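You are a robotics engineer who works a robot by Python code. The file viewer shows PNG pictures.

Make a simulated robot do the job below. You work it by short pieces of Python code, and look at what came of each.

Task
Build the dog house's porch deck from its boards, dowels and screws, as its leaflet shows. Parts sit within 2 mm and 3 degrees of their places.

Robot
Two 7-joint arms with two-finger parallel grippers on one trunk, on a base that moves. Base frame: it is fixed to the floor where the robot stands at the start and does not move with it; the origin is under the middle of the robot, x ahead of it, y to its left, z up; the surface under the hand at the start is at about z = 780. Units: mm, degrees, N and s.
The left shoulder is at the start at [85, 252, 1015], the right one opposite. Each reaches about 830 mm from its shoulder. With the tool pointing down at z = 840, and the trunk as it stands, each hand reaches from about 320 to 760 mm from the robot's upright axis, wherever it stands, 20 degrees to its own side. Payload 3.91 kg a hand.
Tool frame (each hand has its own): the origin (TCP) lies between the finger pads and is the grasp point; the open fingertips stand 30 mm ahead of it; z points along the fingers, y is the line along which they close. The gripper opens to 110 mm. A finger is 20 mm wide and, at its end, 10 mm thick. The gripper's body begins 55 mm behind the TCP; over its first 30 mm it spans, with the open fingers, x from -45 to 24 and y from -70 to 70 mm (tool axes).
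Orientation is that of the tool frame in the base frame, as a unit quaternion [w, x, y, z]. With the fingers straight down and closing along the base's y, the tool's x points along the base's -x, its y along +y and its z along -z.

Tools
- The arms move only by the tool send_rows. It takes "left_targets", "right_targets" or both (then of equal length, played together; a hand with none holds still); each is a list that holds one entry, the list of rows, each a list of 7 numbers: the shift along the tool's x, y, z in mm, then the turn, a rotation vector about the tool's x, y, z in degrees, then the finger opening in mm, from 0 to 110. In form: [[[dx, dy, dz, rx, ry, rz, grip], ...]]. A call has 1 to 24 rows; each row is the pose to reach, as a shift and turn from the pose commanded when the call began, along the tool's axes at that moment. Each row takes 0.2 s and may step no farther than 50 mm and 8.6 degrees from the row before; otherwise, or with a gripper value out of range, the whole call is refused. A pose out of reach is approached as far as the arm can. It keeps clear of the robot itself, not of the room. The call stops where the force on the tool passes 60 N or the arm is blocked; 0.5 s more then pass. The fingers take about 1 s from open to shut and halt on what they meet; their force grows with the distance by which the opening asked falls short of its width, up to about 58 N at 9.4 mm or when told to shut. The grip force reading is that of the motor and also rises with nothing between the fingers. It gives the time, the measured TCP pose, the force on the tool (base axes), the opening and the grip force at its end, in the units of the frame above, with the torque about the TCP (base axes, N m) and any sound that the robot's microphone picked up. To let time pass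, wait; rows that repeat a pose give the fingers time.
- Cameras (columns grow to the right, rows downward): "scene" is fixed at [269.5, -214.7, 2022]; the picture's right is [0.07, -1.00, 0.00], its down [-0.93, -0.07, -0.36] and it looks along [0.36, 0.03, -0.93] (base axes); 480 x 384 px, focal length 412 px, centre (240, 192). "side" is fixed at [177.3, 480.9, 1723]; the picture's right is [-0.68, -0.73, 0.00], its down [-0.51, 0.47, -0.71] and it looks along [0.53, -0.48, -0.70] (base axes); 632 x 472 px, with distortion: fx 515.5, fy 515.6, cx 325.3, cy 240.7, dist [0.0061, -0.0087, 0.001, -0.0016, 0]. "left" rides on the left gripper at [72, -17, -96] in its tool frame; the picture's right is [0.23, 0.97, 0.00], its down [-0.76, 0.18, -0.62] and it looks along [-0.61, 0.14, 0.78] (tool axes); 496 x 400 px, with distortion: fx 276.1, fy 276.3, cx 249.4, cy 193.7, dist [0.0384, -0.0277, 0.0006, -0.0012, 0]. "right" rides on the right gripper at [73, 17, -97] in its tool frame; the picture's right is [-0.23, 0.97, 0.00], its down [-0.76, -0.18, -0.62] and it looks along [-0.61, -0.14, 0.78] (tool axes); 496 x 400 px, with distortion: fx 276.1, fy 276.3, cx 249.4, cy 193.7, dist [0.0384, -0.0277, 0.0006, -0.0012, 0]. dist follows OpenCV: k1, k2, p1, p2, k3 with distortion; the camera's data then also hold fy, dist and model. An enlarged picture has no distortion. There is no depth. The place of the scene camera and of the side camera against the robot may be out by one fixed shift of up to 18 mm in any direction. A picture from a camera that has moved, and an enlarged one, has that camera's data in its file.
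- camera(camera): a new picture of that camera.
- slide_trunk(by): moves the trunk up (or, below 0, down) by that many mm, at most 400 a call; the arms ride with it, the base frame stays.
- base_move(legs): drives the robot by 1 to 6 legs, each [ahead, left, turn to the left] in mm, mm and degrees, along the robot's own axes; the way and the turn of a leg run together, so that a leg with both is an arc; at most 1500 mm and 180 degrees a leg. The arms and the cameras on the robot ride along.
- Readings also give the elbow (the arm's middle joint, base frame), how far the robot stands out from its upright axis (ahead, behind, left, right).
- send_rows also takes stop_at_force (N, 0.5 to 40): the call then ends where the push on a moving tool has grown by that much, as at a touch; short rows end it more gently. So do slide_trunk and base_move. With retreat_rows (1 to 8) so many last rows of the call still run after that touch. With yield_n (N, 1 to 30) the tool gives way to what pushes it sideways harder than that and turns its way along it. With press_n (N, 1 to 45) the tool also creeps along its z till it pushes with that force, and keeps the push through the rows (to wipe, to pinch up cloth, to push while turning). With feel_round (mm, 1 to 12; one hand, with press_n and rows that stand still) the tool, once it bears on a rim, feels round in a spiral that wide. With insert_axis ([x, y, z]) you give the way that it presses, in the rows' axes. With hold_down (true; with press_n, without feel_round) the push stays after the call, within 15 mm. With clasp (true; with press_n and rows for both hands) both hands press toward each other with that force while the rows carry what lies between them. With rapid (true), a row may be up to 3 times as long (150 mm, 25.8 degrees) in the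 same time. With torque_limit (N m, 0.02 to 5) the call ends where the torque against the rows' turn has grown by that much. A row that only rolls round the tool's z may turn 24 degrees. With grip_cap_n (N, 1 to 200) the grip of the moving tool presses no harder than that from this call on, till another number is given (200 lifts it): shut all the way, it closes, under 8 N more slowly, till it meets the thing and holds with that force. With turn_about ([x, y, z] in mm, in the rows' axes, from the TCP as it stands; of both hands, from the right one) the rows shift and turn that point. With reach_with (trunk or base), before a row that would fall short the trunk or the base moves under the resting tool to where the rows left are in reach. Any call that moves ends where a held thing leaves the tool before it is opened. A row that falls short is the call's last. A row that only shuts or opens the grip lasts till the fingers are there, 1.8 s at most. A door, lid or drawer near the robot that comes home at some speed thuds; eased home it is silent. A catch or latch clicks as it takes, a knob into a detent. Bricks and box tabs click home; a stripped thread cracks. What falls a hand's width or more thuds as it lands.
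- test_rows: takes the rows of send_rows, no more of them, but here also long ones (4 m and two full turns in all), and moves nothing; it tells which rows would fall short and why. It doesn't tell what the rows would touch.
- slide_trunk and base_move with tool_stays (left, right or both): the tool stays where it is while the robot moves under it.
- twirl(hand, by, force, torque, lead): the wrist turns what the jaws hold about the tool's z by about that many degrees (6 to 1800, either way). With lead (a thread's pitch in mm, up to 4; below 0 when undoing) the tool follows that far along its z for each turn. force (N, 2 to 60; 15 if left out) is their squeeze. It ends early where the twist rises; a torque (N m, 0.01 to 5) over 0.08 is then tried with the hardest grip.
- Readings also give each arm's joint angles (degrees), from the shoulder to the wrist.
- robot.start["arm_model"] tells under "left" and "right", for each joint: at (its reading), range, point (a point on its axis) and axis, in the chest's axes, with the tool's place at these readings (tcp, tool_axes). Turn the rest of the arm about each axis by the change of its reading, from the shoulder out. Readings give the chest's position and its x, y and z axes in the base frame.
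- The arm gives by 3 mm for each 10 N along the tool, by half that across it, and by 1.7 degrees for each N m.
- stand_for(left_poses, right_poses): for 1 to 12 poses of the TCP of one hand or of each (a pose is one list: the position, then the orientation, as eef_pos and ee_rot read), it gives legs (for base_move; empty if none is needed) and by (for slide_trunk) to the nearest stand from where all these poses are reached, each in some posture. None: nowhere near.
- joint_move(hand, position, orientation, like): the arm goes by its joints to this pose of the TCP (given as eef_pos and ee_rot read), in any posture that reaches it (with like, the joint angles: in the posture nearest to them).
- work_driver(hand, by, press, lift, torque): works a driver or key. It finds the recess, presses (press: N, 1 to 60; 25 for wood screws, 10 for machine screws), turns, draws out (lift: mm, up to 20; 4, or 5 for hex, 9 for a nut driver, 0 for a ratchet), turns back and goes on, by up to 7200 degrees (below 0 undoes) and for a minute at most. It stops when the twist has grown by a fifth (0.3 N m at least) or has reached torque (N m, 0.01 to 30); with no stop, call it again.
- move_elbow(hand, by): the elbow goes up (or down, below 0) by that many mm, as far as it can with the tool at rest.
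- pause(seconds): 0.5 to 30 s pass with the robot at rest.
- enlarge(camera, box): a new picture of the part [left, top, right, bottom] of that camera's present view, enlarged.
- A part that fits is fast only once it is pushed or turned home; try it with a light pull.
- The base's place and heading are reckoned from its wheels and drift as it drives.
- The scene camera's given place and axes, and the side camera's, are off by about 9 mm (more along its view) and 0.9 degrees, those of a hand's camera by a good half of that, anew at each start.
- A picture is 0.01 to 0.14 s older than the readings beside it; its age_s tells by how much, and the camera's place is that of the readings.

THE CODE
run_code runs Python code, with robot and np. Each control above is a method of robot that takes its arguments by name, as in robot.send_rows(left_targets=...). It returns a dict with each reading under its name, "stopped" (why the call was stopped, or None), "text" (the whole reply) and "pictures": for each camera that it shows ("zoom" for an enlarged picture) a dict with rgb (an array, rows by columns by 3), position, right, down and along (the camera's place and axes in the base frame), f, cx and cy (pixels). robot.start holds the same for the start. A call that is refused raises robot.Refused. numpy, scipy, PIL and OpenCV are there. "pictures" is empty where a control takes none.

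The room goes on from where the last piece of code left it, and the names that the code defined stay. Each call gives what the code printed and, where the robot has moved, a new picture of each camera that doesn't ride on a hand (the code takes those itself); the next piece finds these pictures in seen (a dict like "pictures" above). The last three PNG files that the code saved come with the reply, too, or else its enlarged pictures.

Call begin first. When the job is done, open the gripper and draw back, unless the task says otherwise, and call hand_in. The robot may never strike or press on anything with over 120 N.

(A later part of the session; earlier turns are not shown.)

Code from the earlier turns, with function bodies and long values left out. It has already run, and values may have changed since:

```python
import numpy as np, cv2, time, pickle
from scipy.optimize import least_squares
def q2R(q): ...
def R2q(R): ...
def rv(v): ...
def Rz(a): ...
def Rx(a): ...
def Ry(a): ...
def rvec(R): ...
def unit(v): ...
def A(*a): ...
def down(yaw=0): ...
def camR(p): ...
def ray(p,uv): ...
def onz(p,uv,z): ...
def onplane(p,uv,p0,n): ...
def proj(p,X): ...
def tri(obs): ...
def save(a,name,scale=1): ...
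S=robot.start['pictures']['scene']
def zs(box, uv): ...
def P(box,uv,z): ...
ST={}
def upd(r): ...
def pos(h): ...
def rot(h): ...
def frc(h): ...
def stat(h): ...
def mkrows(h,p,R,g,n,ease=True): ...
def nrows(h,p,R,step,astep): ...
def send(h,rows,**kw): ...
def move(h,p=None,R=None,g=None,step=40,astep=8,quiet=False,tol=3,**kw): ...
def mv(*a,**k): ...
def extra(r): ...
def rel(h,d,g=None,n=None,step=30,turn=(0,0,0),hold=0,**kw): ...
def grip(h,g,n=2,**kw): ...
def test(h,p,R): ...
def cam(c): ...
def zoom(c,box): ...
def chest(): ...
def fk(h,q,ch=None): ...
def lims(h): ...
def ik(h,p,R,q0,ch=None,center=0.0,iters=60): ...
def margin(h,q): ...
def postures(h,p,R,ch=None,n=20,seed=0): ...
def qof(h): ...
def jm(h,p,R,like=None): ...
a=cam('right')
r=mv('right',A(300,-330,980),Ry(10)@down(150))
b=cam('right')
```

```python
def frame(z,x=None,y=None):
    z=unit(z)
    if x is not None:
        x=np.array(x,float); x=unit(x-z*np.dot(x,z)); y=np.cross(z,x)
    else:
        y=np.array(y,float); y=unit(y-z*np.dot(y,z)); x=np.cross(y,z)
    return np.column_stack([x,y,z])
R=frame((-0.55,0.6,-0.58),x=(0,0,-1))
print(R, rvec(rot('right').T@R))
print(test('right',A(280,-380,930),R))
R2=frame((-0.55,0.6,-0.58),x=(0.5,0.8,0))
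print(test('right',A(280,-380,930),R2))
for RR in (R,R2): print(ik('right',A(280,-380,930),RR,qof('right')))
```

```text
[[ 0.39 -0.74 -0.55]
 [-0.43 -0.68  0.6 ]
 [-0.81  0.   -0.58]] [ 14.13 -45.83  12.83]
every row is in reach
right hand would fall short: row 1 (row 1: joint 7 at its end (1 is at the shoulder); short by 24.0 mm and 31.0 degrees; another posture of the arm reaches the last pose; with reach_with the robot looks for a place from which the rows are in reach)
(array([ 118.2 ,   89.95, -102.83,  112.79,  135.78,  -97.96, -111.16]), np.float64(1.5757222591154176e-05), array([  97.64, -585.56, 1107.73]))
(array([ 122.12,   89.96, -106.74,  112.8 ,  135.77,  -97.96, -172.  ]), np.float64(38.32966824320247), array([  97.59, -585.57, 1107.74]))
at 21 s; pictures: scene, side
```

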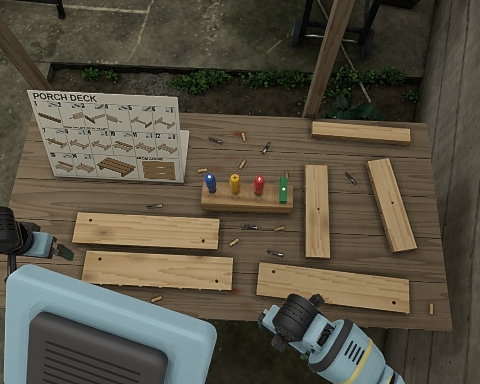

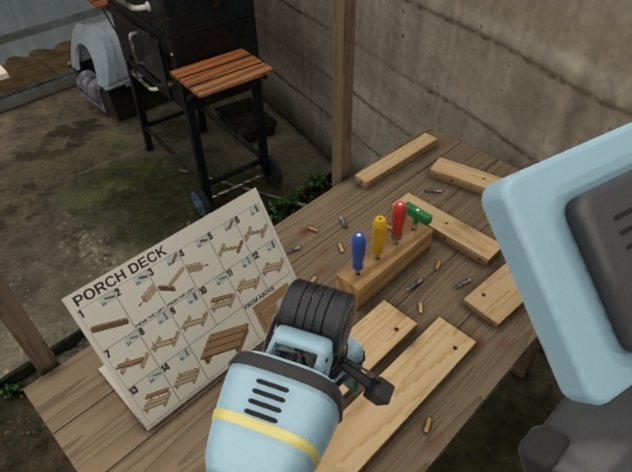

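```python
R=frame((-0.4,0.6,-0.65),x=(0,0,-1))
r=mv('right',A(280,-380,940),R); stat('right')
c=cam('right')
save(c['rgb'],'a.png',2)
print(c['position'])
```

```text
right p [ 282.1 -381.4  938.9] z [-0.407, 0.624, -0.668] y [-0.836, -0.549, -0.004] F [0.3 0.  0.3] T [0.02, 0.02, -0.01] w 109.7 g 0.1 q [119.1, 95.4, -99.6, 117.1, 132.8, -92.9, -103.7] elb [66.3, -586.0, 1108.4]
[ 334.6 -492.6  948.8]
at 23 s; pictures: scene, side, a.png
```

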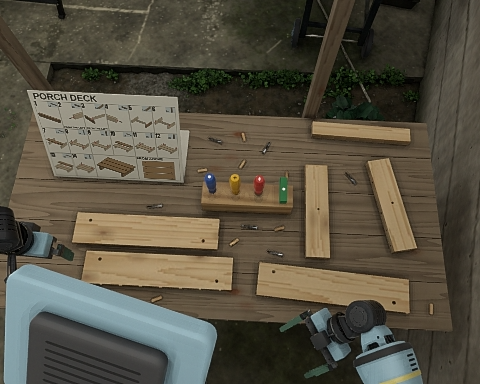

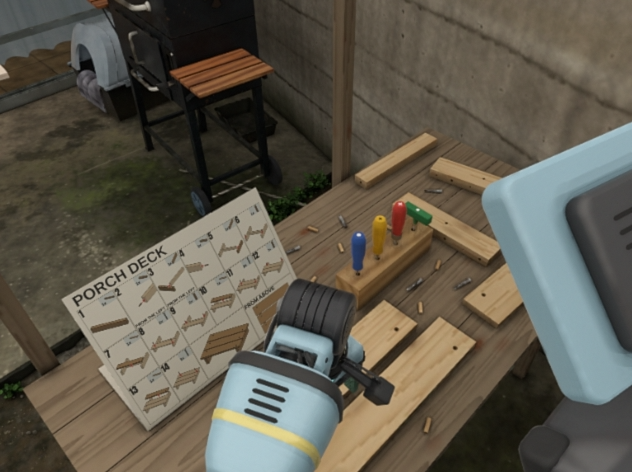

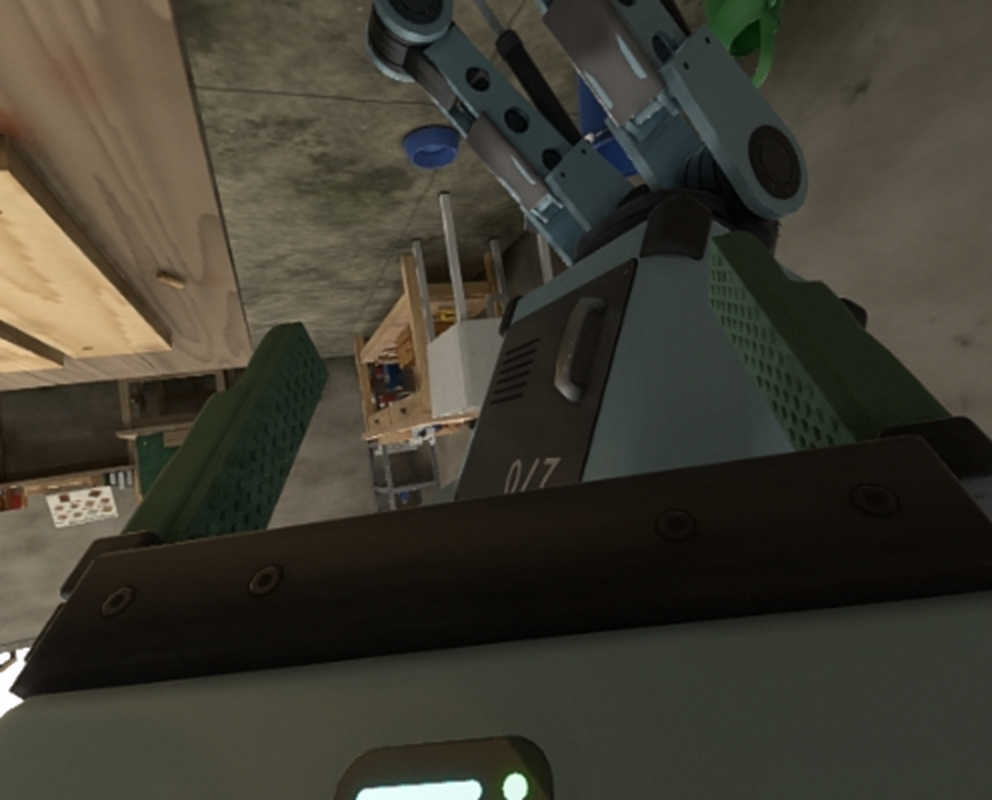

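```python
for u in [(640,235),(582,485)]:
    print([onplane(c,A(*u)/2,(0,y,0),A(0,1,0)) for y in(-80,-110,-140)])
for u in [(505,310),(457,497)]:
    print([onplane(c,A(*u)/2,(0,y,0),A(0,1,0)) for y in(80,110,140)])
print('knee',tri([(a,A(528,165)/1.5),(b,A(1083-744,170)/1.5)]),tri([(a,A(505,266)/1.5),(b,A(1002-744,246)/1.5)]))
print('foot',onz(a,A(476,86)/1.5,10),onz(a,A(466,180)/1.5,10))
print('edge',onz(a,A(352,2)/1.5,780),onz(a,A(385,368)/1.5,780))
print('wall',onz(b,A(1385-744,5)/1.5,0),onz(b,A(1405-744,198)/1.5,0), onz(S,(432,30),0), onz(S,(447,370),0),onz(S,(425,100),0))
print(onz(b,A(1208-744,213)/1.5,0))
```

```text
[array([-37.43, -80.  , 788.26]), array([ -10.38, -110.  ,  799.94]), array([  16.67, -140.  ,  811.61])]
[array([  77.94,  -80.  , 1010.66]), array([  96.6 , -110.  , 1006.16]), array([ 115.26, -140.  , 1001.67])]
[array([ 40.4 ,  80.  , 815.52]), array([ 24.99, 110.  , 808.54]), array([  9.57, 140.  , 801.56])]
[array([ 136.25,   80.  , 1016.23]), array([ 125.86,  110.  , 1019.77]), array([ 115.47,  140.  , 1023.3 ])]
knee (array([ 132.88, -180.  ,  539.43]), array([8.72, 8.72])) (array([114.97,  35.17, 486.2 ]), array([1.03, 1.03]))
foot [  97.69 -152.41   10.  ] [99.3  83.78 10.  ]
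edge [ 343.04 -382.37  780.  ] [332.98 -38.15 780.  ]
wall [-316.59 -773.37    0.  ] [-954.85 -651.75    0.  ] [ 2211.67 -1272.85     0.  ] [  259.45 -1150.31     0.  ] [ 1693.85 -1182.65     0.  ]
[-499.93 -156.03    0.  ]
at 23 s; pictures: none, as the robot has not moved
```

```python
r=mv('right',A(400,-250,980),down(60))
r=mv('right',A(440,-200,930),down(0)); stat('right')
a=cam('right')
HA=onz(S,(202,240),796);HB=onz(S,(216,281),796);HC=A(498,-298,796)
print(HA,HB,proj(a,[HA,HB,HC]))
def zat(c,X,p=None,w=84):
    p=p or cam(c); u,v=proj(p,X)[0]; H,W=p['rgb'].shape[:2]; hh=w*H/W
    u=np.clip(u,w/2,W-w/2); v=np.clip(v,hh/2,H-hh/2)
    return zoom(c,[u-w/2,v-hh/2,u+w/2,v+hh/2])
z1=zat('right',HB,a); z2=zat('right',HC,a)
print({k:v for k,v in z1.items() if k!='rgb'})
save(np.hstack([a['rgb'],z1['rgb'],z2['rgb']]),'a.png',1)
```

```text
!! move right stopped: None err 4.6 0.5 | right joints allow a turn about the tool's z of: [160.0, -180.0]
Traceback (most recent call last):
  File "code13", line 2, in <module>
    r=mv('right',A(400,-250,980),down(60))
RuntimeError: move failed
at 27 s; pictures: scene, side
```

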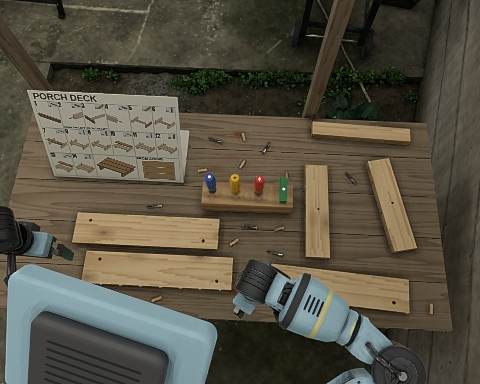

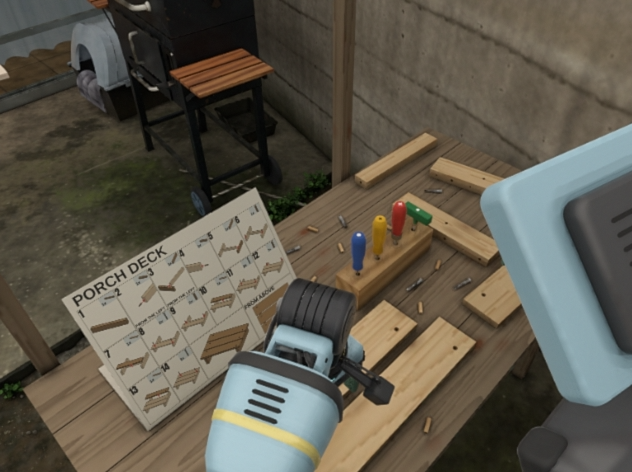

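```python
stat('right')
grip('right',110); stat('right')
for i in range(4):
    r=move('right',A(400,-250,980),down(60),quiet=True); print(pos('right')-A(400,-250,980),rvec(rot('right')@down(60).T),ST['clock'])
```

```text
right p [ 395.6 -249.7  981.2] z [0.006, -0.006, -1.0] y [-0.865, 0.502, -0.008] F [-0.5 -0.4 -0.6] T [-0.04, 0.02, -0.02] w 109.7 g 0.0 q [134.3, 59.5, -96.0, 128.5, 100.3, -91.0, 8.7] elb [255.8, -525.1, 1161.5]
right p [ 395.4 -249.7  981.5] z [0.007, -0.005, -1.0] y [-0.867, 0.498, -0.009] F [ 0.7 -0.5 -0.9] T [0.01, -0.03, -0.01] w 109.7 g 0.1 q [134.3, 59.7, -95.9, 128.6, 100.3, -91.1, 8.5] elb [256.4, -525.7, 1159.0]
[2.  0.7 0.9] [-0.11  0.2   0.16] 27.9
[-0.6 -0.6 -1.2] [0.14 0.21 0.  ] 28.4
[-0.1 -0.9  0. ] [0.14 0.21 0.  ] 28.9
[ 1.1  0.9 -0.2] [-0.18 -0.37  0.1 ] 29.4
at 29 s; pictures: scene, side
```

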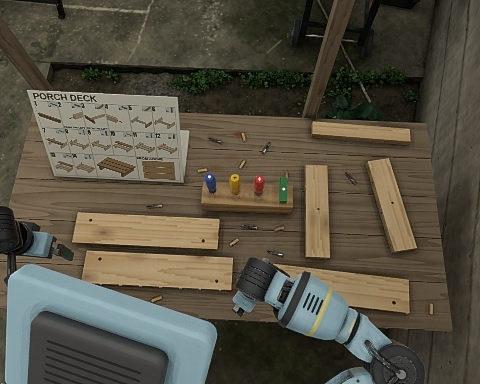

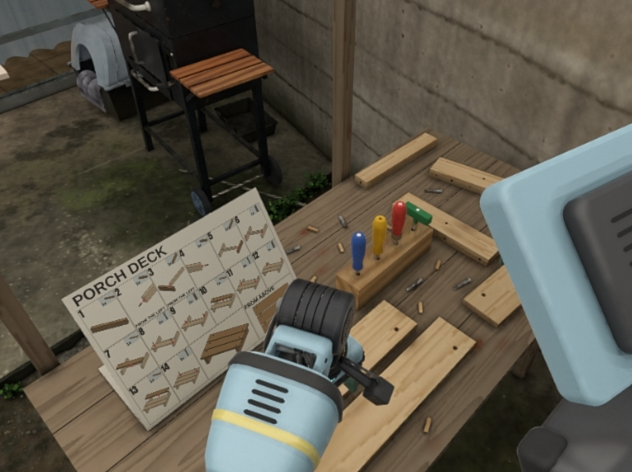

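```python
lib4=r'''
def frame(z,x=None,y=None):
    z=unit(z)
    if x is not None:
        x=np.array(x,float); x=unit(x-z*np.dot(x,z)); y=np.cross(z,x)
    else:
        y=np.array(y,float); y=unit(y-z*np.dot(y,z)); x=np.cross(y,z)
    return np.column_stack([x,y,z])
def jm(h,p,R,like=None):
    kw={} if like is None else {'like':[float(x) for x in like]}
    r=upd(robot.joint_move(hand=h,position=[float(x) for x in p],orientation=R2q(R),**kw))
    if r['stopped']: print('!! jm',r['stopped'])
    return r
def mv(*a,**k):
    k.setdefault('tol',8)
    r=move(*a,**k)
    if r['bad']: raise RuntimeError('move failed')
    return r
def zat(c,X,p=None,w=84):
    p=p or cam(c); u,v=proj(p,X)[0]; H,W=p['rgb'].shape[:2]; hh=w*H/W
    u=np.clip(u,w/2,W-w/2); v=np.clip(v,hh/2,H-hh/2)
    return zoom(c,[u-w/2,v-hh/2,u+w/2,v+hh/2])
'''
exec(lib4)
r=mv('right',A(440,-200,930),down(0)); stat('right')
a=cam('right')
HA=onz(S,(202,240),796);HB=onz(S,(216,281),796);HC=A(498,-298,796)
print(HA,HB,proj(a,[HA,HB,HC]))
z1=zat('right',HB,a); z2=zat('right',HC,a)
print({k:v for k,v in z1.items() if k!='rgb'})
save(np.hstack([a['rgb'],z1['rgb'],z2['rgb']]),'a.png',1)
```

```text
right p [ 438.6 -200.1  928.7] z [0.002, -0.004, -1.0] y [0.004, 1.0, -0.004] F [0.7 0.2 0. ] T [-0.02, 0.0, -0.01] w 109.7 g 0.0 q [128.9, 47.8, -100.8, 119.6, 94.3, -84.0, 71.2] elb [312.0, -480.1, 1150.8]
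[579.24 -76.65 796.  ] [ 458.88 -130.55  796.  ] [[393.88 193.13]
 [337.45  93.92]
 [168.82 171.19]]
{'position': array([ 365.6, -182.7, 1027.5]), 'right': array([ 0.23,  0.97, -0.  ]), 'down': array([ 0.76, -0.18,  0.62]), 'along': array([ 0.61, -0.15, -0.78]), 'f': 1618.1, 'cx': -264.8, 'cy': 777.6, 'age_s': 0.021, 'tp': array([ 438.6, -200.1,  928.7]), 'tR': array([[-1.,  0.,  0.],
       [ 0.,  1., -0.],
       [-0., -0., -1.]]), 'hand': 'right'}
Traceback (most recent call last):
  File "code15", line 32, in <module>
    save(np.hstack([a['rgb'],z1['rgb'],z2['rgb']]),'a.png',1)
         ~~~~~~~~~^^^^^^^^^^^^^^^^^^^^^^^^^^^^^^^^
ValueError: all the input array dimensions except for the concatenation axis must match exactly, but along dimension 0, the array at index 0 has size 400 and the array at index 1 has size 394
at 32 s; pictures: scene, side, 057_zoom.png, 058_zoom.png
```

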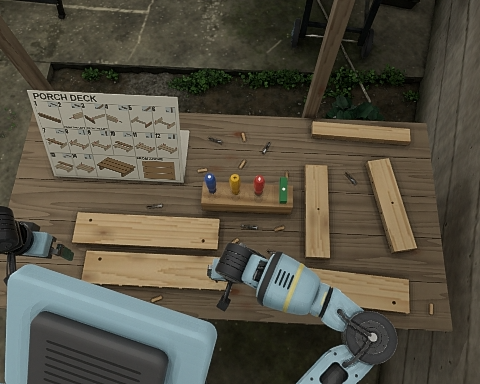

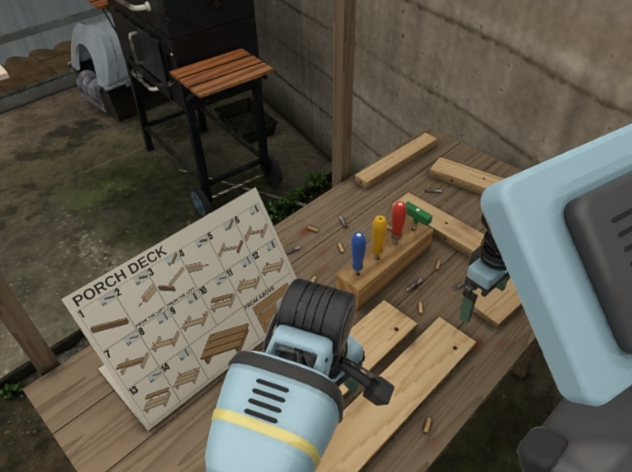

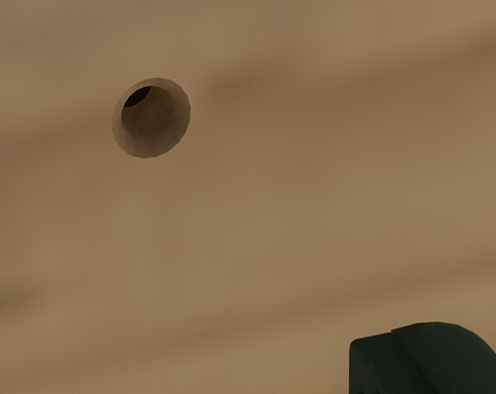

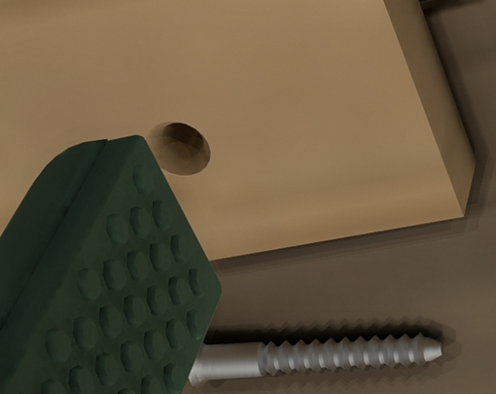

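```python
lib5=r'''
from scipy import ndimage as ndi
CAL={}
def fix(p):
    """apply hand-eye correction (in the camera's own frame)"""
    if 'raw' not in p: p['raw']=(np.array(p['position'],float),camR(p))
    o,R=p['raw']; c=CAL.get(p.get('hand'))
    if c is not None: o=o+R@c[:3]; R=R@rv(c[3:6])
    p['position']=o; p['right'],p['down'],p['along']=R.T
    return p
def cam(c):
    p=robot.camera(camera=c)['pictures'][c]
    if c in('left','right'): p['tp']=pos(c); p['tR']=rot(c); p['hand']=c
    return fix(p)
def zoom(c,box):
    p=robot.enlarge(camera=c,box=[float(b) for b in box])['pictures']['zoom']
    if c in('left','right'): p['tp']=pos(c); p['tR']=rot(c); p['hand']=c
    return fix(p)
def sample(p,X,gray=True,sig=0):
    sh=X.shape[:-1]; uv=proj(p,X.reshape(-1,3)); im=p['rgb'].astype(np.float32)
    if gray:
        im=im.mean(2)
        if sig: im=ndi.gaussian_filter(im,sig)
        return ndi.map_coordinates(im,[uv[:,1],uv[:,0]],order=1,cval=np.nan).reshape(sh)
    return np.stack([ndi.map_coordinates(im[...,k],[uv[:,1],uv[:,0]],order=1,cval=0).reshape(sh) for k in range(3)],-1)
UP=A(1,0,0); RT=A(0,-1,0)
def ortho(p,C,half=20,res=0.1,gray=False,up=UP,rt=RT):
    hx,hy=(half,half) if np.isscalar(half) else half
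    a=np.arange(-hx,hx+res/2,res); b=np.arange(-hy,hy+res/2,res)
    X=np.array(C,float)+a[None,:,None]*np.array(rt)-b[:,None,None]*np.array(up)
    return sample(p,X,gray)
def circle(p,C,r,search=8,up=UP,rt=RT,dr=0.6):
    """dark round hole of radius ~r in the plane through C; gives centre, radius, rms, share"""
    res=0.2; half=search+r+2
    g=ortho(p,C,half,res,True,up,rt); g=np.nan_to_num(g,nan=np.nanmedian(g)); g=np.log(ndi.gaussian_filter(g,0.8)+8)
    gy,gx=np.gradient(g); m=np.hypot(gx,gy); s=1/(m+0.01); gx=gx*s; gy=gy*s
    n=int((r+1)/res)+1; yy,xx=np.mgrid[-n:n+1,-n:n+1]; rr=np.hypot(xx,yy)+1e-9
    k=np.exp(-((rr*res-r)/0.35)**2); k/=k.sum()
    sc=cv2.filter2D(gx.astype(np.float32),-1,(k*xx/rr).astype(np.float32))+cv2.filter2D(gy.astype(np.float32),-1,(k*yy/rr).astype(np.float32))
    N=g.shape[0]; c0=(N-1)/2; Y,X=np.mgrid[:N,:N]; sc[np.hypot(X-c0,Y-c0)*res>search]=-9
    j,i=np.unravel_index(np.argmax(sc),sc.shape); C=np.array(C,float)+(i-c0)*res*np.array(rt)-(j-c0)*res*np.array(up)
    score=sc[j,i]
    for it in range(2):
        th=np.linspace(0,2*np.pi,72,endpoint=False); D=np.cos(th)[:,None]*np.array(rt)+np.sin(th)[:,None]*np.array(up)
        t=np.arange(-dr-0.2,dr+0.2001,0.04); v=sample(p,C+D[:,None,:]*(r+t)[None,:,None],sig=0.7)
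        d=ndi.gaussian_filter1d(np.nan_to_num(v),1.5,axis=1,order=1)[:,5:-5]; k=np.argmax(np.abs(d),1); w=np.abs(d).max(1); rad=r+t[5:-5][k]
        ok=(k>0)&(k<d.shape[1]-1)&(w>0.15)
        if ok.sum()<10: return C,r,9,0
        xy=np.column_stack([np.cos(th),np.sin(th)])[ok]*rad[ok,None]
        f=least_squares(lambda q:np.hypot(xy[:,0]-q[0],xy[:,1]-q[1])-q[2],[0,0,r],loss='cauchy',f_scale=0.08)
        C=C+f.x[0]*np.array(rt)+f.x[1]*np.array(up); r=f.x[2]
    good=np.abs(f.fun)<0.15
    return C,r,float(np.sqrt(np.mean(f.fun[good]**2))),good.sum()/72
def tile(ims,cols=3):
    H=max(i.shape[0] for i in ims); W=max(i.shape[1] for i in ims); rows=(len(ims)+cols-1)//cols
    T=np.zeros((rows*H,min(cols,len(ims))*W,3),np.uint8)
    for k,i in enumerate(ims):
        if isinstance(i,dict): i=i['rgb']
        T[k//cols*H:k//cols*H+i.shape[0],k%cols*W:k%cols*W+i.shape[1]]=np.clip(i,0,255)
    return T
def show(ims,cols=3,name='a.png',scale=1):
    save(tile([i['rgb'] if isinstance(i,dict) else i for i in ims],cols),name,scale)
def mark(p,pts=(),segs=(),circ=(),im=None,col=(255,0,0)):
    im=np.ascontiguousarray(p['rgb'].copy() if im is None else im)
    def pl(X,c=col): cv2.polylines(im,[np.round(np.clip(proj(p,X),-5000,5000)*16).astype(np.int32)],False,c,1,cv2.LINE_AA,4)
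    for X in pts:
        u,v=proj(p,X)[0]
        if abs(u)<5000 and abs(v)<5000: cv2.drawMarker(im,(int(round(u)),int(round(v))),(0,255,255),cv2.MARKER_CROSS,10,1)
    for a,b in segs: pl(np.linspace(a,b,30))
    for c in circ:
        C,r=c[:2]; up,rt=c[2:] if len(c)>2 else (UP,RT)
        th=np.linspace(0,2*np.pi,40); pl(np.array(C)+r*(np.cos(th)[:,None]*np.array(rt)+np.sin(th)[:,None]*np.array(up)))
    return im
'''
exec(lib5)
ims=[]
for z,H in((z1,HB),(z2,HC)):
    for r0 in(4.5,5,5.5,6):
        o=circle(z,H,r0,20); print(r0,o)
    ims.append(mark(z,circ=[o[:2]]))
show(ims)
```

```text
4.5 (array([ 444.31, -142.57,  796.  ]), np.float64(4.626637248691955), 0.07301546796421934, np.float64(0.5))
5 (array([ 445.21, -142.99,  796.  ]), np.float64(4.948752709355797), 0.061622322579659945, np.float64(0.4722222222222222))
5.5 (array([ 444.78, -143.24,  796.  ]), np.float64(5.364326094083851), 0.02635993707890458, np.float64(0.9861111111111112))
6 (array([ 444.78, -143.29,  796.  ]), np.float64(5.389197247562646), 0.028364591412598145, np.float64(0.4861111111111111))
4.5 (array([ 486.02, -304.53,  796.  ]), np.float64(4.601563284763464), 0.09048062820531017, np.float64(0.4166666666666667))
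5 (array([ 486.13, -305.32,  796.  ]), np.float64(5.292829521877622), 0.03890373864351186, np.float64(0.75))
5.5 (array([ 486.13, -305.33,  796.  ]), np.float64(5.299951273022016), 0.03609188895425804, np.float64(0.7222222222222222))
6 (array([ 500.62, -315.52,  796.  ]), np.float64(5.885320323787208), 0.07318260545980555, np.float64(0.1527777777777778))
at 32 s; pictures: a.png
```

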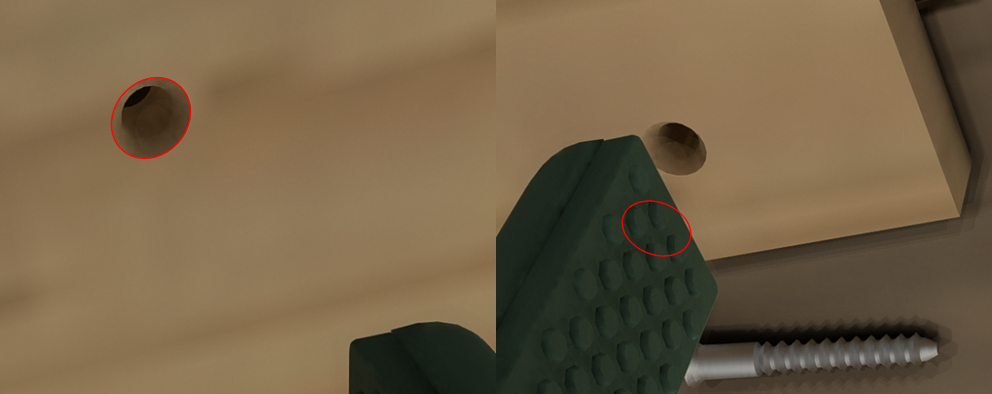

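```python
lib6=r'''
CO={'left':A(72,-17,-96),'right':A(73,17,-97)}
def viewpos(h,X,R,dist,ang=24):
    s=-1 if h=='right' else 1
    d=unit(R@A(-np.sin(np.radians(ang)),0.09*s,np.cos(np.radians(ang))))
    return np.array(X,float)-d*dist-R@CO[h]
def visible(p,X):
    u,v=proj(p,X)[0]; c=(np.array(X)-p['position'])@camR(p)
    lim=(257-0.115*u) if p['hand']=='right' else (200+0.15*u)
    return c[2]>0 and 12<u<484 and 10<v<lim-8
'''
exec(lib6)
HB=A(444.8,-143.2,796);HC=A(486.1,-305.3,796);HA=A(566,-87,796)
HS=[HA,HB,HC]; OBS=[]
def collect(h,plist,T=A(490,-190,796)):
    for yaw,tx,ty,dist in plist:
        R=down(yaw)@rv([tx,ty,0]); p=viewpos(h,T,R,dist)
        if p[2]<875 or p[0]>600: print('skip',p); continue
        t=test(h,p,R)
        if 'every row' not in t: print('skip',yaw,t[:90]); continue
        mv(h,p,R); robot.pause(seconds=0.5); upd(robot.pause(seconds=0.5)); a=cam(h); out=[]
        for k,H in enumerate(HS):
            if not visible(a,H): continue
            z=zat(h,H,a); C,r,rms,sh=circle(z,H,5.35,14)
            out.append((k,np.round(C[:2],1).tolist(),round(r,2),round(sh,2)))
            if sh>0.6: OBS.append((h,k,z,proj(z,C)[0],len(OBS)))
        print(yaw,tx,ty,dist,pos(h),out)
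collect('right',[(0,0,0,260),(0,0,15,300),(-40,0,0,270),(-80,0,10,300),(-45,15,20,250),(20,-15,-10,330),(50,0,0,260),(90,0,10,280),(130,0,10,300),(170,0,15,290),(100,15,-5,250),(30,0,20,240)])
show([o[2] for o in OBS[-6:]])
```

```text
0 0 0 260 [ 458.3 -184.9  936. ] [(0, [556.8, -90.1], np.float64(5.25), np.float64(0.28)), (1, [445.2, -142.1], np.float64(5.35), np.float64(1.0)), (2, [486.8, -303.9], np.float64(5.31), np.float64(0.93))]
0 0 15 300 [ 488.7 -178.9  977.8] [(0, [559.8, -90.0], np.float64(5.36), np.float64(0.85)), (1, [444.9, -142.9], np.float64(5.37), np.float64(1.0)), (2, [486.7, -305.6], np.float64(5.36), np.float64(0.97))]
-40 0 0 270 [ 467.  -161.4  943.2] [(0, [559.7, -91.3], np.float64(5.35), np.float64(0.78)), (1, [445.0, -143.9], np.float64(5.35), np.float64(1.0)), (2, [486.4, -305.9], np.float64(5.31), np.float64(0.99))]
-80 0 10 300 [ 496.7 -169.5  978.6] [(1, [445.5, -145.5], np.float64(5.33), np.float64(1.0)), (2, [487.2, -307.8], np.float64(5.31), np.float64(0.94))]
-45 15 20 250 [ 530.  -175.9  924.4] [(0, [558.4, -91.4], np.float64(5.34), np.float64(1.0)), (1, [444.3, -143.7], np.float64(5.32), np.float64(0.96)), (2, [485.6, -305.3], np.float64(5.3), np.float64(1.0))]
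20 -15 -10 330 [ 414.  -259.2  983.1] [(0, [559.9, -87.8], np.float64(5.35), np.float64(0.99)), (1, [444.7, -140.8], np.float64(5.36), np.float64(0.9)), (2, [486.3, -304.2], np.float64(5.35), np.float64(0.79))]
50 0 0 260 [ 465.7 -209.2  935.3] [(1, [444.8, -141.6], np.float64(5.37), np.float64(0.82)), (2, [486.4, -304.1], np.float64(5.34), np.float64(1.0))]
90 0 10 280 [ 481.6 -205.5  956.5] [(0, [555.9, -89.6], np.float64(5.29), np.float64(0.9)), (1, [442.1, -142.0], np.float64(5.32), np.float64(0.83))]
130 0 10 300 [ 492.6 -206.4  976.8] [(0, [555.9, -89.2], np.float64(5.3), np.float64(0.57)), (1, [441.6, -141.6], np.float64(5.34), np.float64(0.86))]
170 0 15 290 [ 487.4 -200.3  970.9] [(0, [555.8, -92.5], np.float64(5.31), np.float64(0.81)), (1, [441.6, -144.8], np.float64(5.33), np.float64(0.9)), (2, [483.0, -306.8], np.float64(5.35), np.float64(1.0))]
100 15 -5 250 [ 460.2 -234.   916.2] [(0, [557.2, -87.7], np.float64(5.32), np.float64(0.99)), (1, [442.7, -140.1], np.float64(5.35), np.float64(0.93))]
30 0 20 240 [ 504.4 -178.6  919. ] [(1, [442.8, -141.4], np.float64(5.33), np.float64(1.0)), (2, [484.1, -302.9], np.float64(5.32), np.float64(0.93))]
at 67 s; pictures: scene, side, a.png
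```

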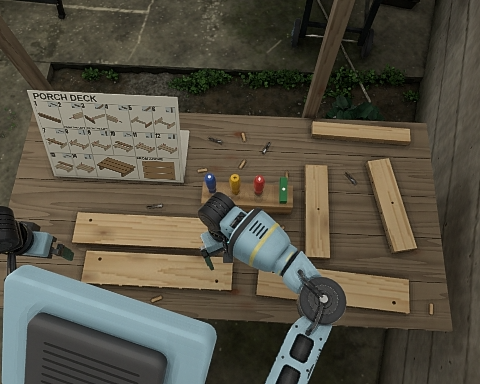

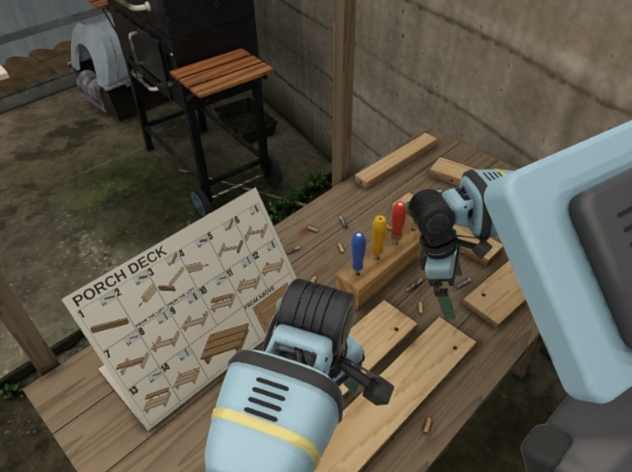

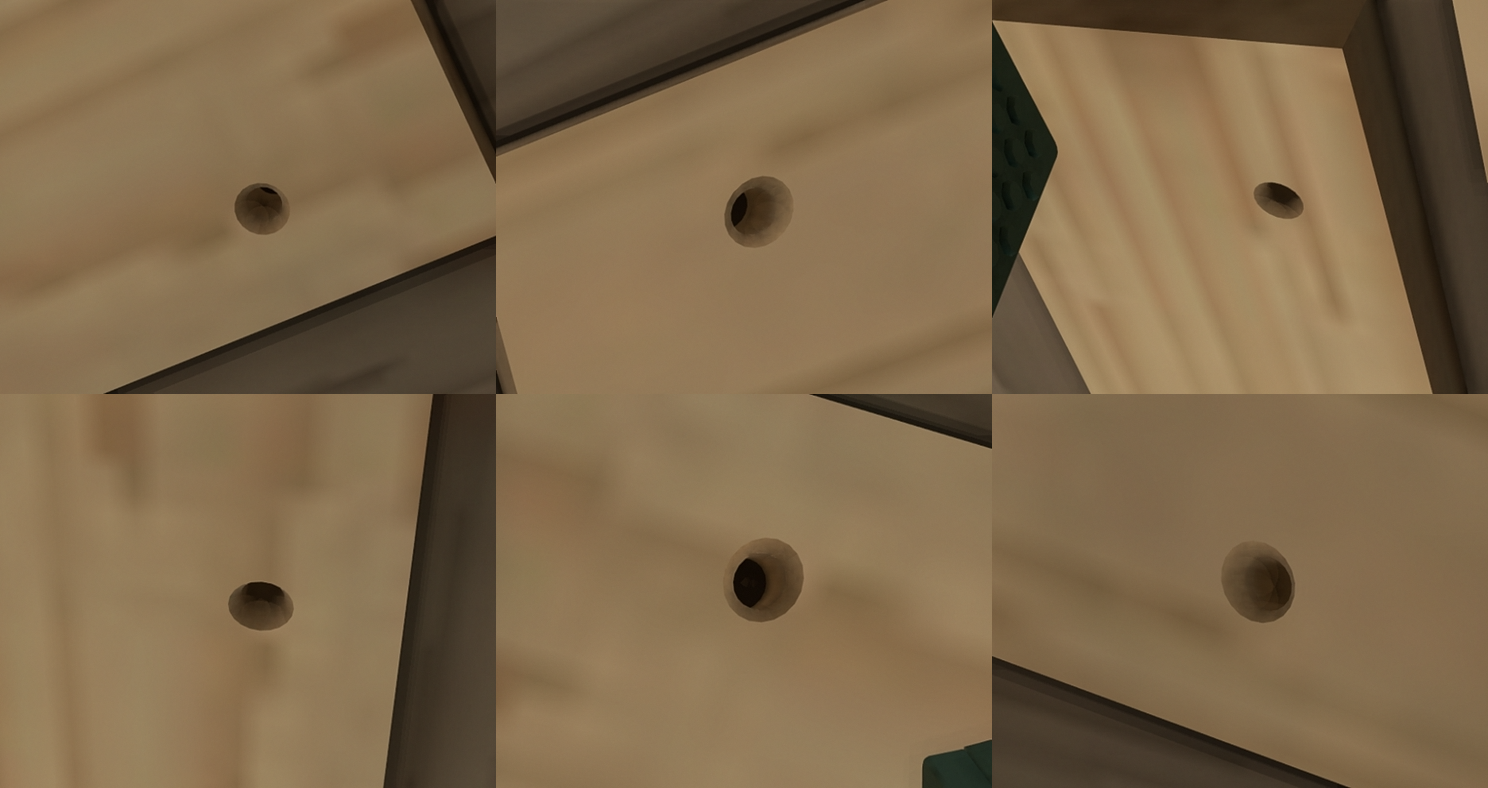

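```python
def solve(hands,obs):
    def res(x):
        Hs=x[:9].reshape(3,3); out=[]
        for h,k,z,uv,_ in obs:
            c=x[9+6*hands.index(h):][:6]; o,R=z['raw']; o=o+R@c[:3]; R=R@rv(c[3:])
            d=(Hs[k]-o)@R; out+=[(d[0]/d[2]-(uv[0]-z['cx'])/z['f'])*d[2],(d[1]/d[2]-(uv[1]-z['cy'])/z['f'])*d[2]]
        return np.r_[out,x[9:]*np.tile([.05,.05,.05,.5,.5,.5],len(hands))]
    f=least_squares(res,np.r_[np.ravel(HS),np.zeros(6*len(hands))],loss='soft_l1',f_scale=0.5)
    return f
f=solve(['right'],OBS); print(f.x[:9].reshape(3,3),f.x[9:]); print(f.fun[:-6].reshape(-1,2).T, np.std(f.fun[:-6]))
mv('right',A(400,-400,1000),down(20))
mv('left',A(450,50,1000),down(0))
collect('left',[(0,0,0,260),(0,0,15,300),(40,0,0,270),(70,0,10,300),(45,-15,20,250),(-20,15,-10,330),(-50,0,0,260),(-90,0,10,280),(-130,0,10,300),(-170,0,15,290),(-100,-15,-5,250),(-30,0,20,240)],T=A(490,-130,796))
```

```text
[[ 557.36  -91.74  798.09]
 [ 443.67 -143.57  798.44]
 [ 484.48 -305.65  797.36]] [-0.27  0.28 -0.9   0.16 -0.26  0.05]
[[-0.3  -1.11  0.07  0.52  0.83 -0.06  0.25  0.2  -0.89 -0.94 -0.07 -0.08  0.19  0.02  0.17  0.37  1.08  0.62 -0.41 -0.05  0.84 -0.23 -0.53 -0.05  0.31  0.28
  -1.   -1.41]
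 [ 0.09 -0.1  -0.78 -0.25 -0.86  0.11  0.4   0.51 -0.57 -0.31  0.06  0.23  0.64  0.42  0.86  0.13 -0.44 -1.2   0.26  0.34 -0.75  0.13  0.22 -0.28 -0.61 -0.57
   0.72  0.58]] 0.5648027613528391
0 0 0 260 [ 453.6 -134.8  941.6] [(0, [556.3, -90.8], np.float64(5.14), np.float64(0.88)), (1, [445.5, -142.6], np.float64(5.17), np.float64(1.0)), (2, [486.8, -299.4], np.float64(5.15), np.float64(0.93))]
skip 0 left hand would fall short: row 1 (row 1: the arm would meet the robot's body; short by 16
40 0 0 270 [ 467.4 -157.9  944.9] [(0, [557.9, -88.7], np.float64(5.18), np.float64(0.89)), (1, [446.4, -141.0], np.float64(5.21), np.float64(1.0))]
70 0 10 300 [ 494.4 -153.6  978.6] [(0, [556.0, -87.5], np.float64(5.19), np.float64(0.79)), (1, [444.5, -140.0], np.float64(5.2), np.float64(1.0))]
skip 45 left hand would fall short: row 1 (row 1: the arm would meet the robot's body; short by 38
-20 15 -10 330 [413.  -59.  982.9] [(0, [556.9, -90.7], np.float64(5.22), np.float64(0.93)), (1, [444.5, -143.3], np.float64(5.23), np.float64(0.88)), (2, [485.0, -297.3], np.float64(5.52), np.float64(0.17))]
-50 0 0 260 [ 463.5 -108.6  935.5] [(0, [553.8, -91.0], np.float64(5.15), np.float64(0.83)), (1, [442.9, -143.2], np.float64(5.19), np.float64(1.0)), (2, [484.9, -301.0], np.float64(5.16), np.float64(1.0))]
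-90 0 10 280 [ 479.9 -116.6  959.6] [(0, [554.5, -90.0], np.float64(5.21), np.float64(0.96)), (1, [443.1, -142.1], np.float64(5.2), np.float64(1.0))]
-130 0 10 300 [ 495.6 -108.5  979.6] [(0, [552.6, -87.5], np.float64(5.2), np.float64(1.0)), (1, [441.1, -140.0], np.float64(5.22), np.float64(1.0))]
-170 0 15 290 [ 490.1 -121.   970.2] [(0, [554.3, -88.4], np.float64(5.16), np.float64(1.0)), (1, [443.7, -140.3], np.float64(5.16), np.float64(1.0)), (2, [485.2, -297.6], np.float64(5.15), np.float64(0.83))]
-100 -15 -5 250 [456.2 -84.  919.5] [(0, [551.8, -90.6], np.float64(5.16), np.float64(0.9)), (1, [441.2, -142.4], np.float64(5.16), np.float64(0.94))]
skip -30 left hand would fall short: row 1 (row 1: the arm would meet the robot's body; short by 26
at 98 s; pictures: scene, side, 214_zoom.png, 220_zoom.png, 221_zoom.png
```

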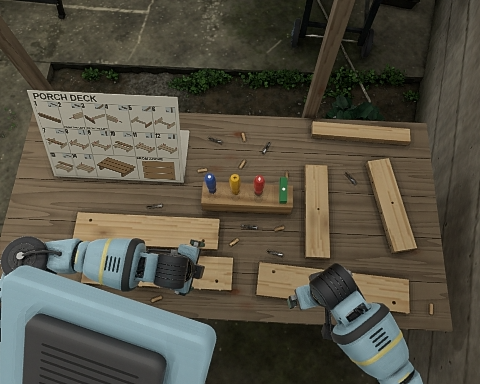

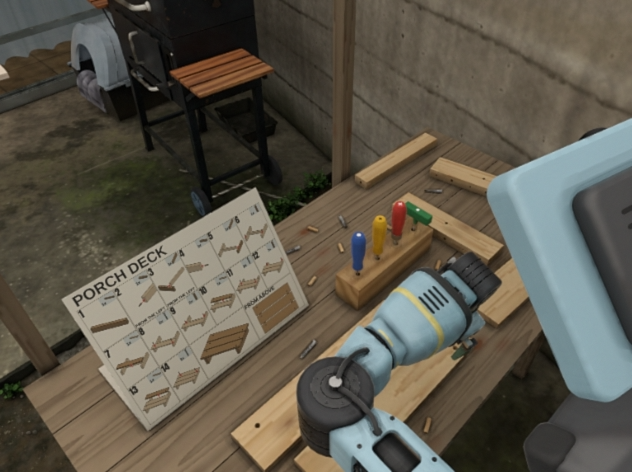

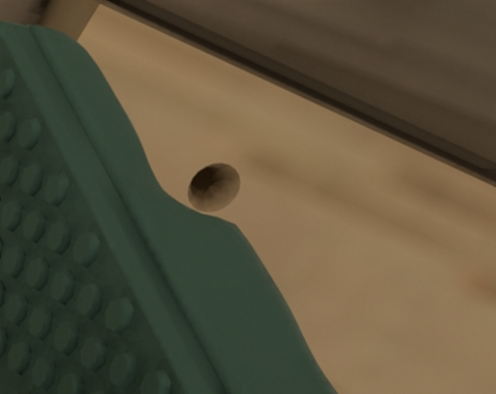

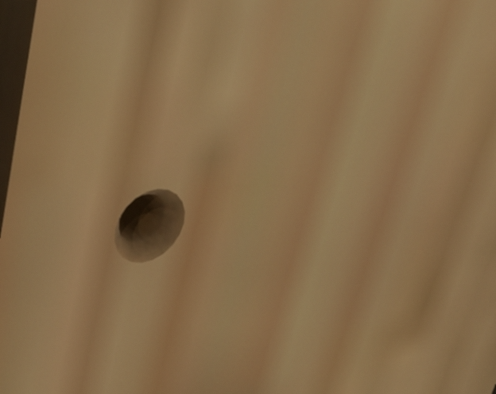

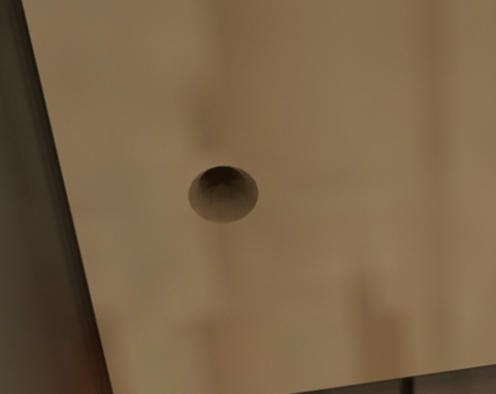

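```python
def solve2(obs,sp=0.4,sa=0.08):
    hands=['right','left']; keys=[]
    for o in obs:
        k=(o[0],tuple(o[2]['tp']))
        if k not in keys: keys.append(k)
    def res(x):
        Hs=np.column_stack([x[:6].reshape(3,2),np.full(3,x[6])]); out=[]; E=x[19:].reshape(-1,6)
        for h,k,z,uv,_ in obs:
            c=x[7+6*hands.index(h):][:6]; o,R=z['raw']; o=o+R@c[:3]; R=R@rv(c[3:])
            e=E[keys.index((h,tuple(z['tp'])))]; dR=rv(e[3:]); o=z['tp']+dR@(o-z['tp'])+e[:3]; R=dR@R
            d=(Hs[k]-o)@R; out+=[(d[0]/d[2]-(uv[0]-z['cx'])/z['f'])*d[2]/0.1,(d[1]/d[2]-(uv[1]-z['cy'])/z['f'])*d[2]/0.1]
        return np.r_[out,(E/A(sp,sp,sp,sa,sa,sa)).ravel(),x[7:19]/np.tile([4,4,4,.5,.5,.5],2)]
    f=least_squares(res,np.r_[np.array(HS)[:,:2].ravel(),797,np.zeros(12+6*len(keys))],loss='soft_l1',f_scale=2)
    return f,keys
f,keys=solve2(OBS); print(f.x[:7],f.x[7:13],f.x[13:19]); print(np.std(f.fun[:2*len(OBS)])*0.1)
print(f.x[19:].reshape(-1,6))
cov=np.linalg.inv(f.jac.T@f.jac); print(np.sqrt(np.diag(cov))[:19])
```

```text
[ 558.52  -87.1   441.42 -142.03  485.41 -308.28  796.89] [-0.98  0.55 -8.89 -0.07  0.08 -0.46] [  1.84   4.21 -15.49   0.17  -0.     0.  ]
0.030140363963778973
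[[-0.14 -0.19  0.09 -0.02  0.01 -0.04]
 [-0.21  0.58 -0.62  0.07  0.04 -0.03]
 [-0.    0.14  0.02  0.03 -0.    0.07]
 [-1.11  0.99  0.33  0.05  0.1  -0.03]
 [ 0.3  -0.08 -0.23 -0.02 -0.04  0.04]
 [ 0.03 -0.02  0.2  -0.01 -0.    0.03]
 [-0.64  0.79 -0.49  0.06  0.05  0.03]
 [ 0.2   0.19  0.68  0.06 -0.03 -0.08]
 [-0.21 -0.21 -0.03 -0.03  0.03  0.02]
 [-0.06  0.89  0.6   0.13 -0.   -0.01]
 [-0.15 -0.05 -0.5  -0.05  0.05  0.02]
 [ 1.35 -0.29 -0.23 -0.02 -0.07  0.02]
 [-0.47  0.06  0.77 -0.04  0.01  0.04]
 [-0.33 -0.31 -0.44 -0.05  0.05  0.04]
 [ 0.72 -0.78  0.03 -0.08 -0.07 -0.06]
 [ 0.06 -0.14  0.12 -0.03 -0.01  0.02]
 [ 0.74 -0.25 -0.26  0.04 -0.06 -0.05]
 [-0.54 -0.31 -0.39 -0.04  0.07  0.02]
 [ 0.59 -1.18 -0.03 -0.09 -0.08 -0.03]
 [-0.48  0.33  1.5   0.    0.06 -0.  ]
 [ 1.24  0.04 -0.22  0.   -0.05  0.04]]
[0.33 0.33 0.22 0.2  0.39 0.48 0.61 0.44 0.54 1.1  0.07 0.1  0.13 0.48 0.71 1.15 0.1  0.11 0.13]
at 98 s; pictures: none, as the robot has not moved
```

```python
CAL['right']=f.x[7:13].copy(); CAL['left']=f.x[13:19].copy()
mv('left',A(450,130,980),down(0))
def T2W(p,X): return p['tp']+np.array(X,float)@p['tR'].T
FP={}
ims=[]
for h in('right','left'):
    for w in(100,50,12):
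        grip(h,w,3); upd(robot.pause(seconds=0.5)); wm=ST[h+'_width']; a=cam(h); print(h,wm)
        for s in(-1,1):
            z=zat(h,T2W(a,[0,s*wm/2,20]),a,w=100); FP[h,w,s]=(z,wm)
            c=[T2W(z,[x,s*wm/2,zz]) for x,zz in[(10,0),(10,30),(-10,30),(-10,0)]]
            ims.append(mark(z,segs=[(c[0],c[1]),(c[1],c[2]),(c[2],c[3])]))
show(ims[:6],3,'a.png'); show(ims[6:],3,'b.png')
```

```text
right 100.0
right 50.2
right 11.9
left 99.8
left 49.9
left 12.1
at 112 s; pictures: scene, side, a.png, b.png
```

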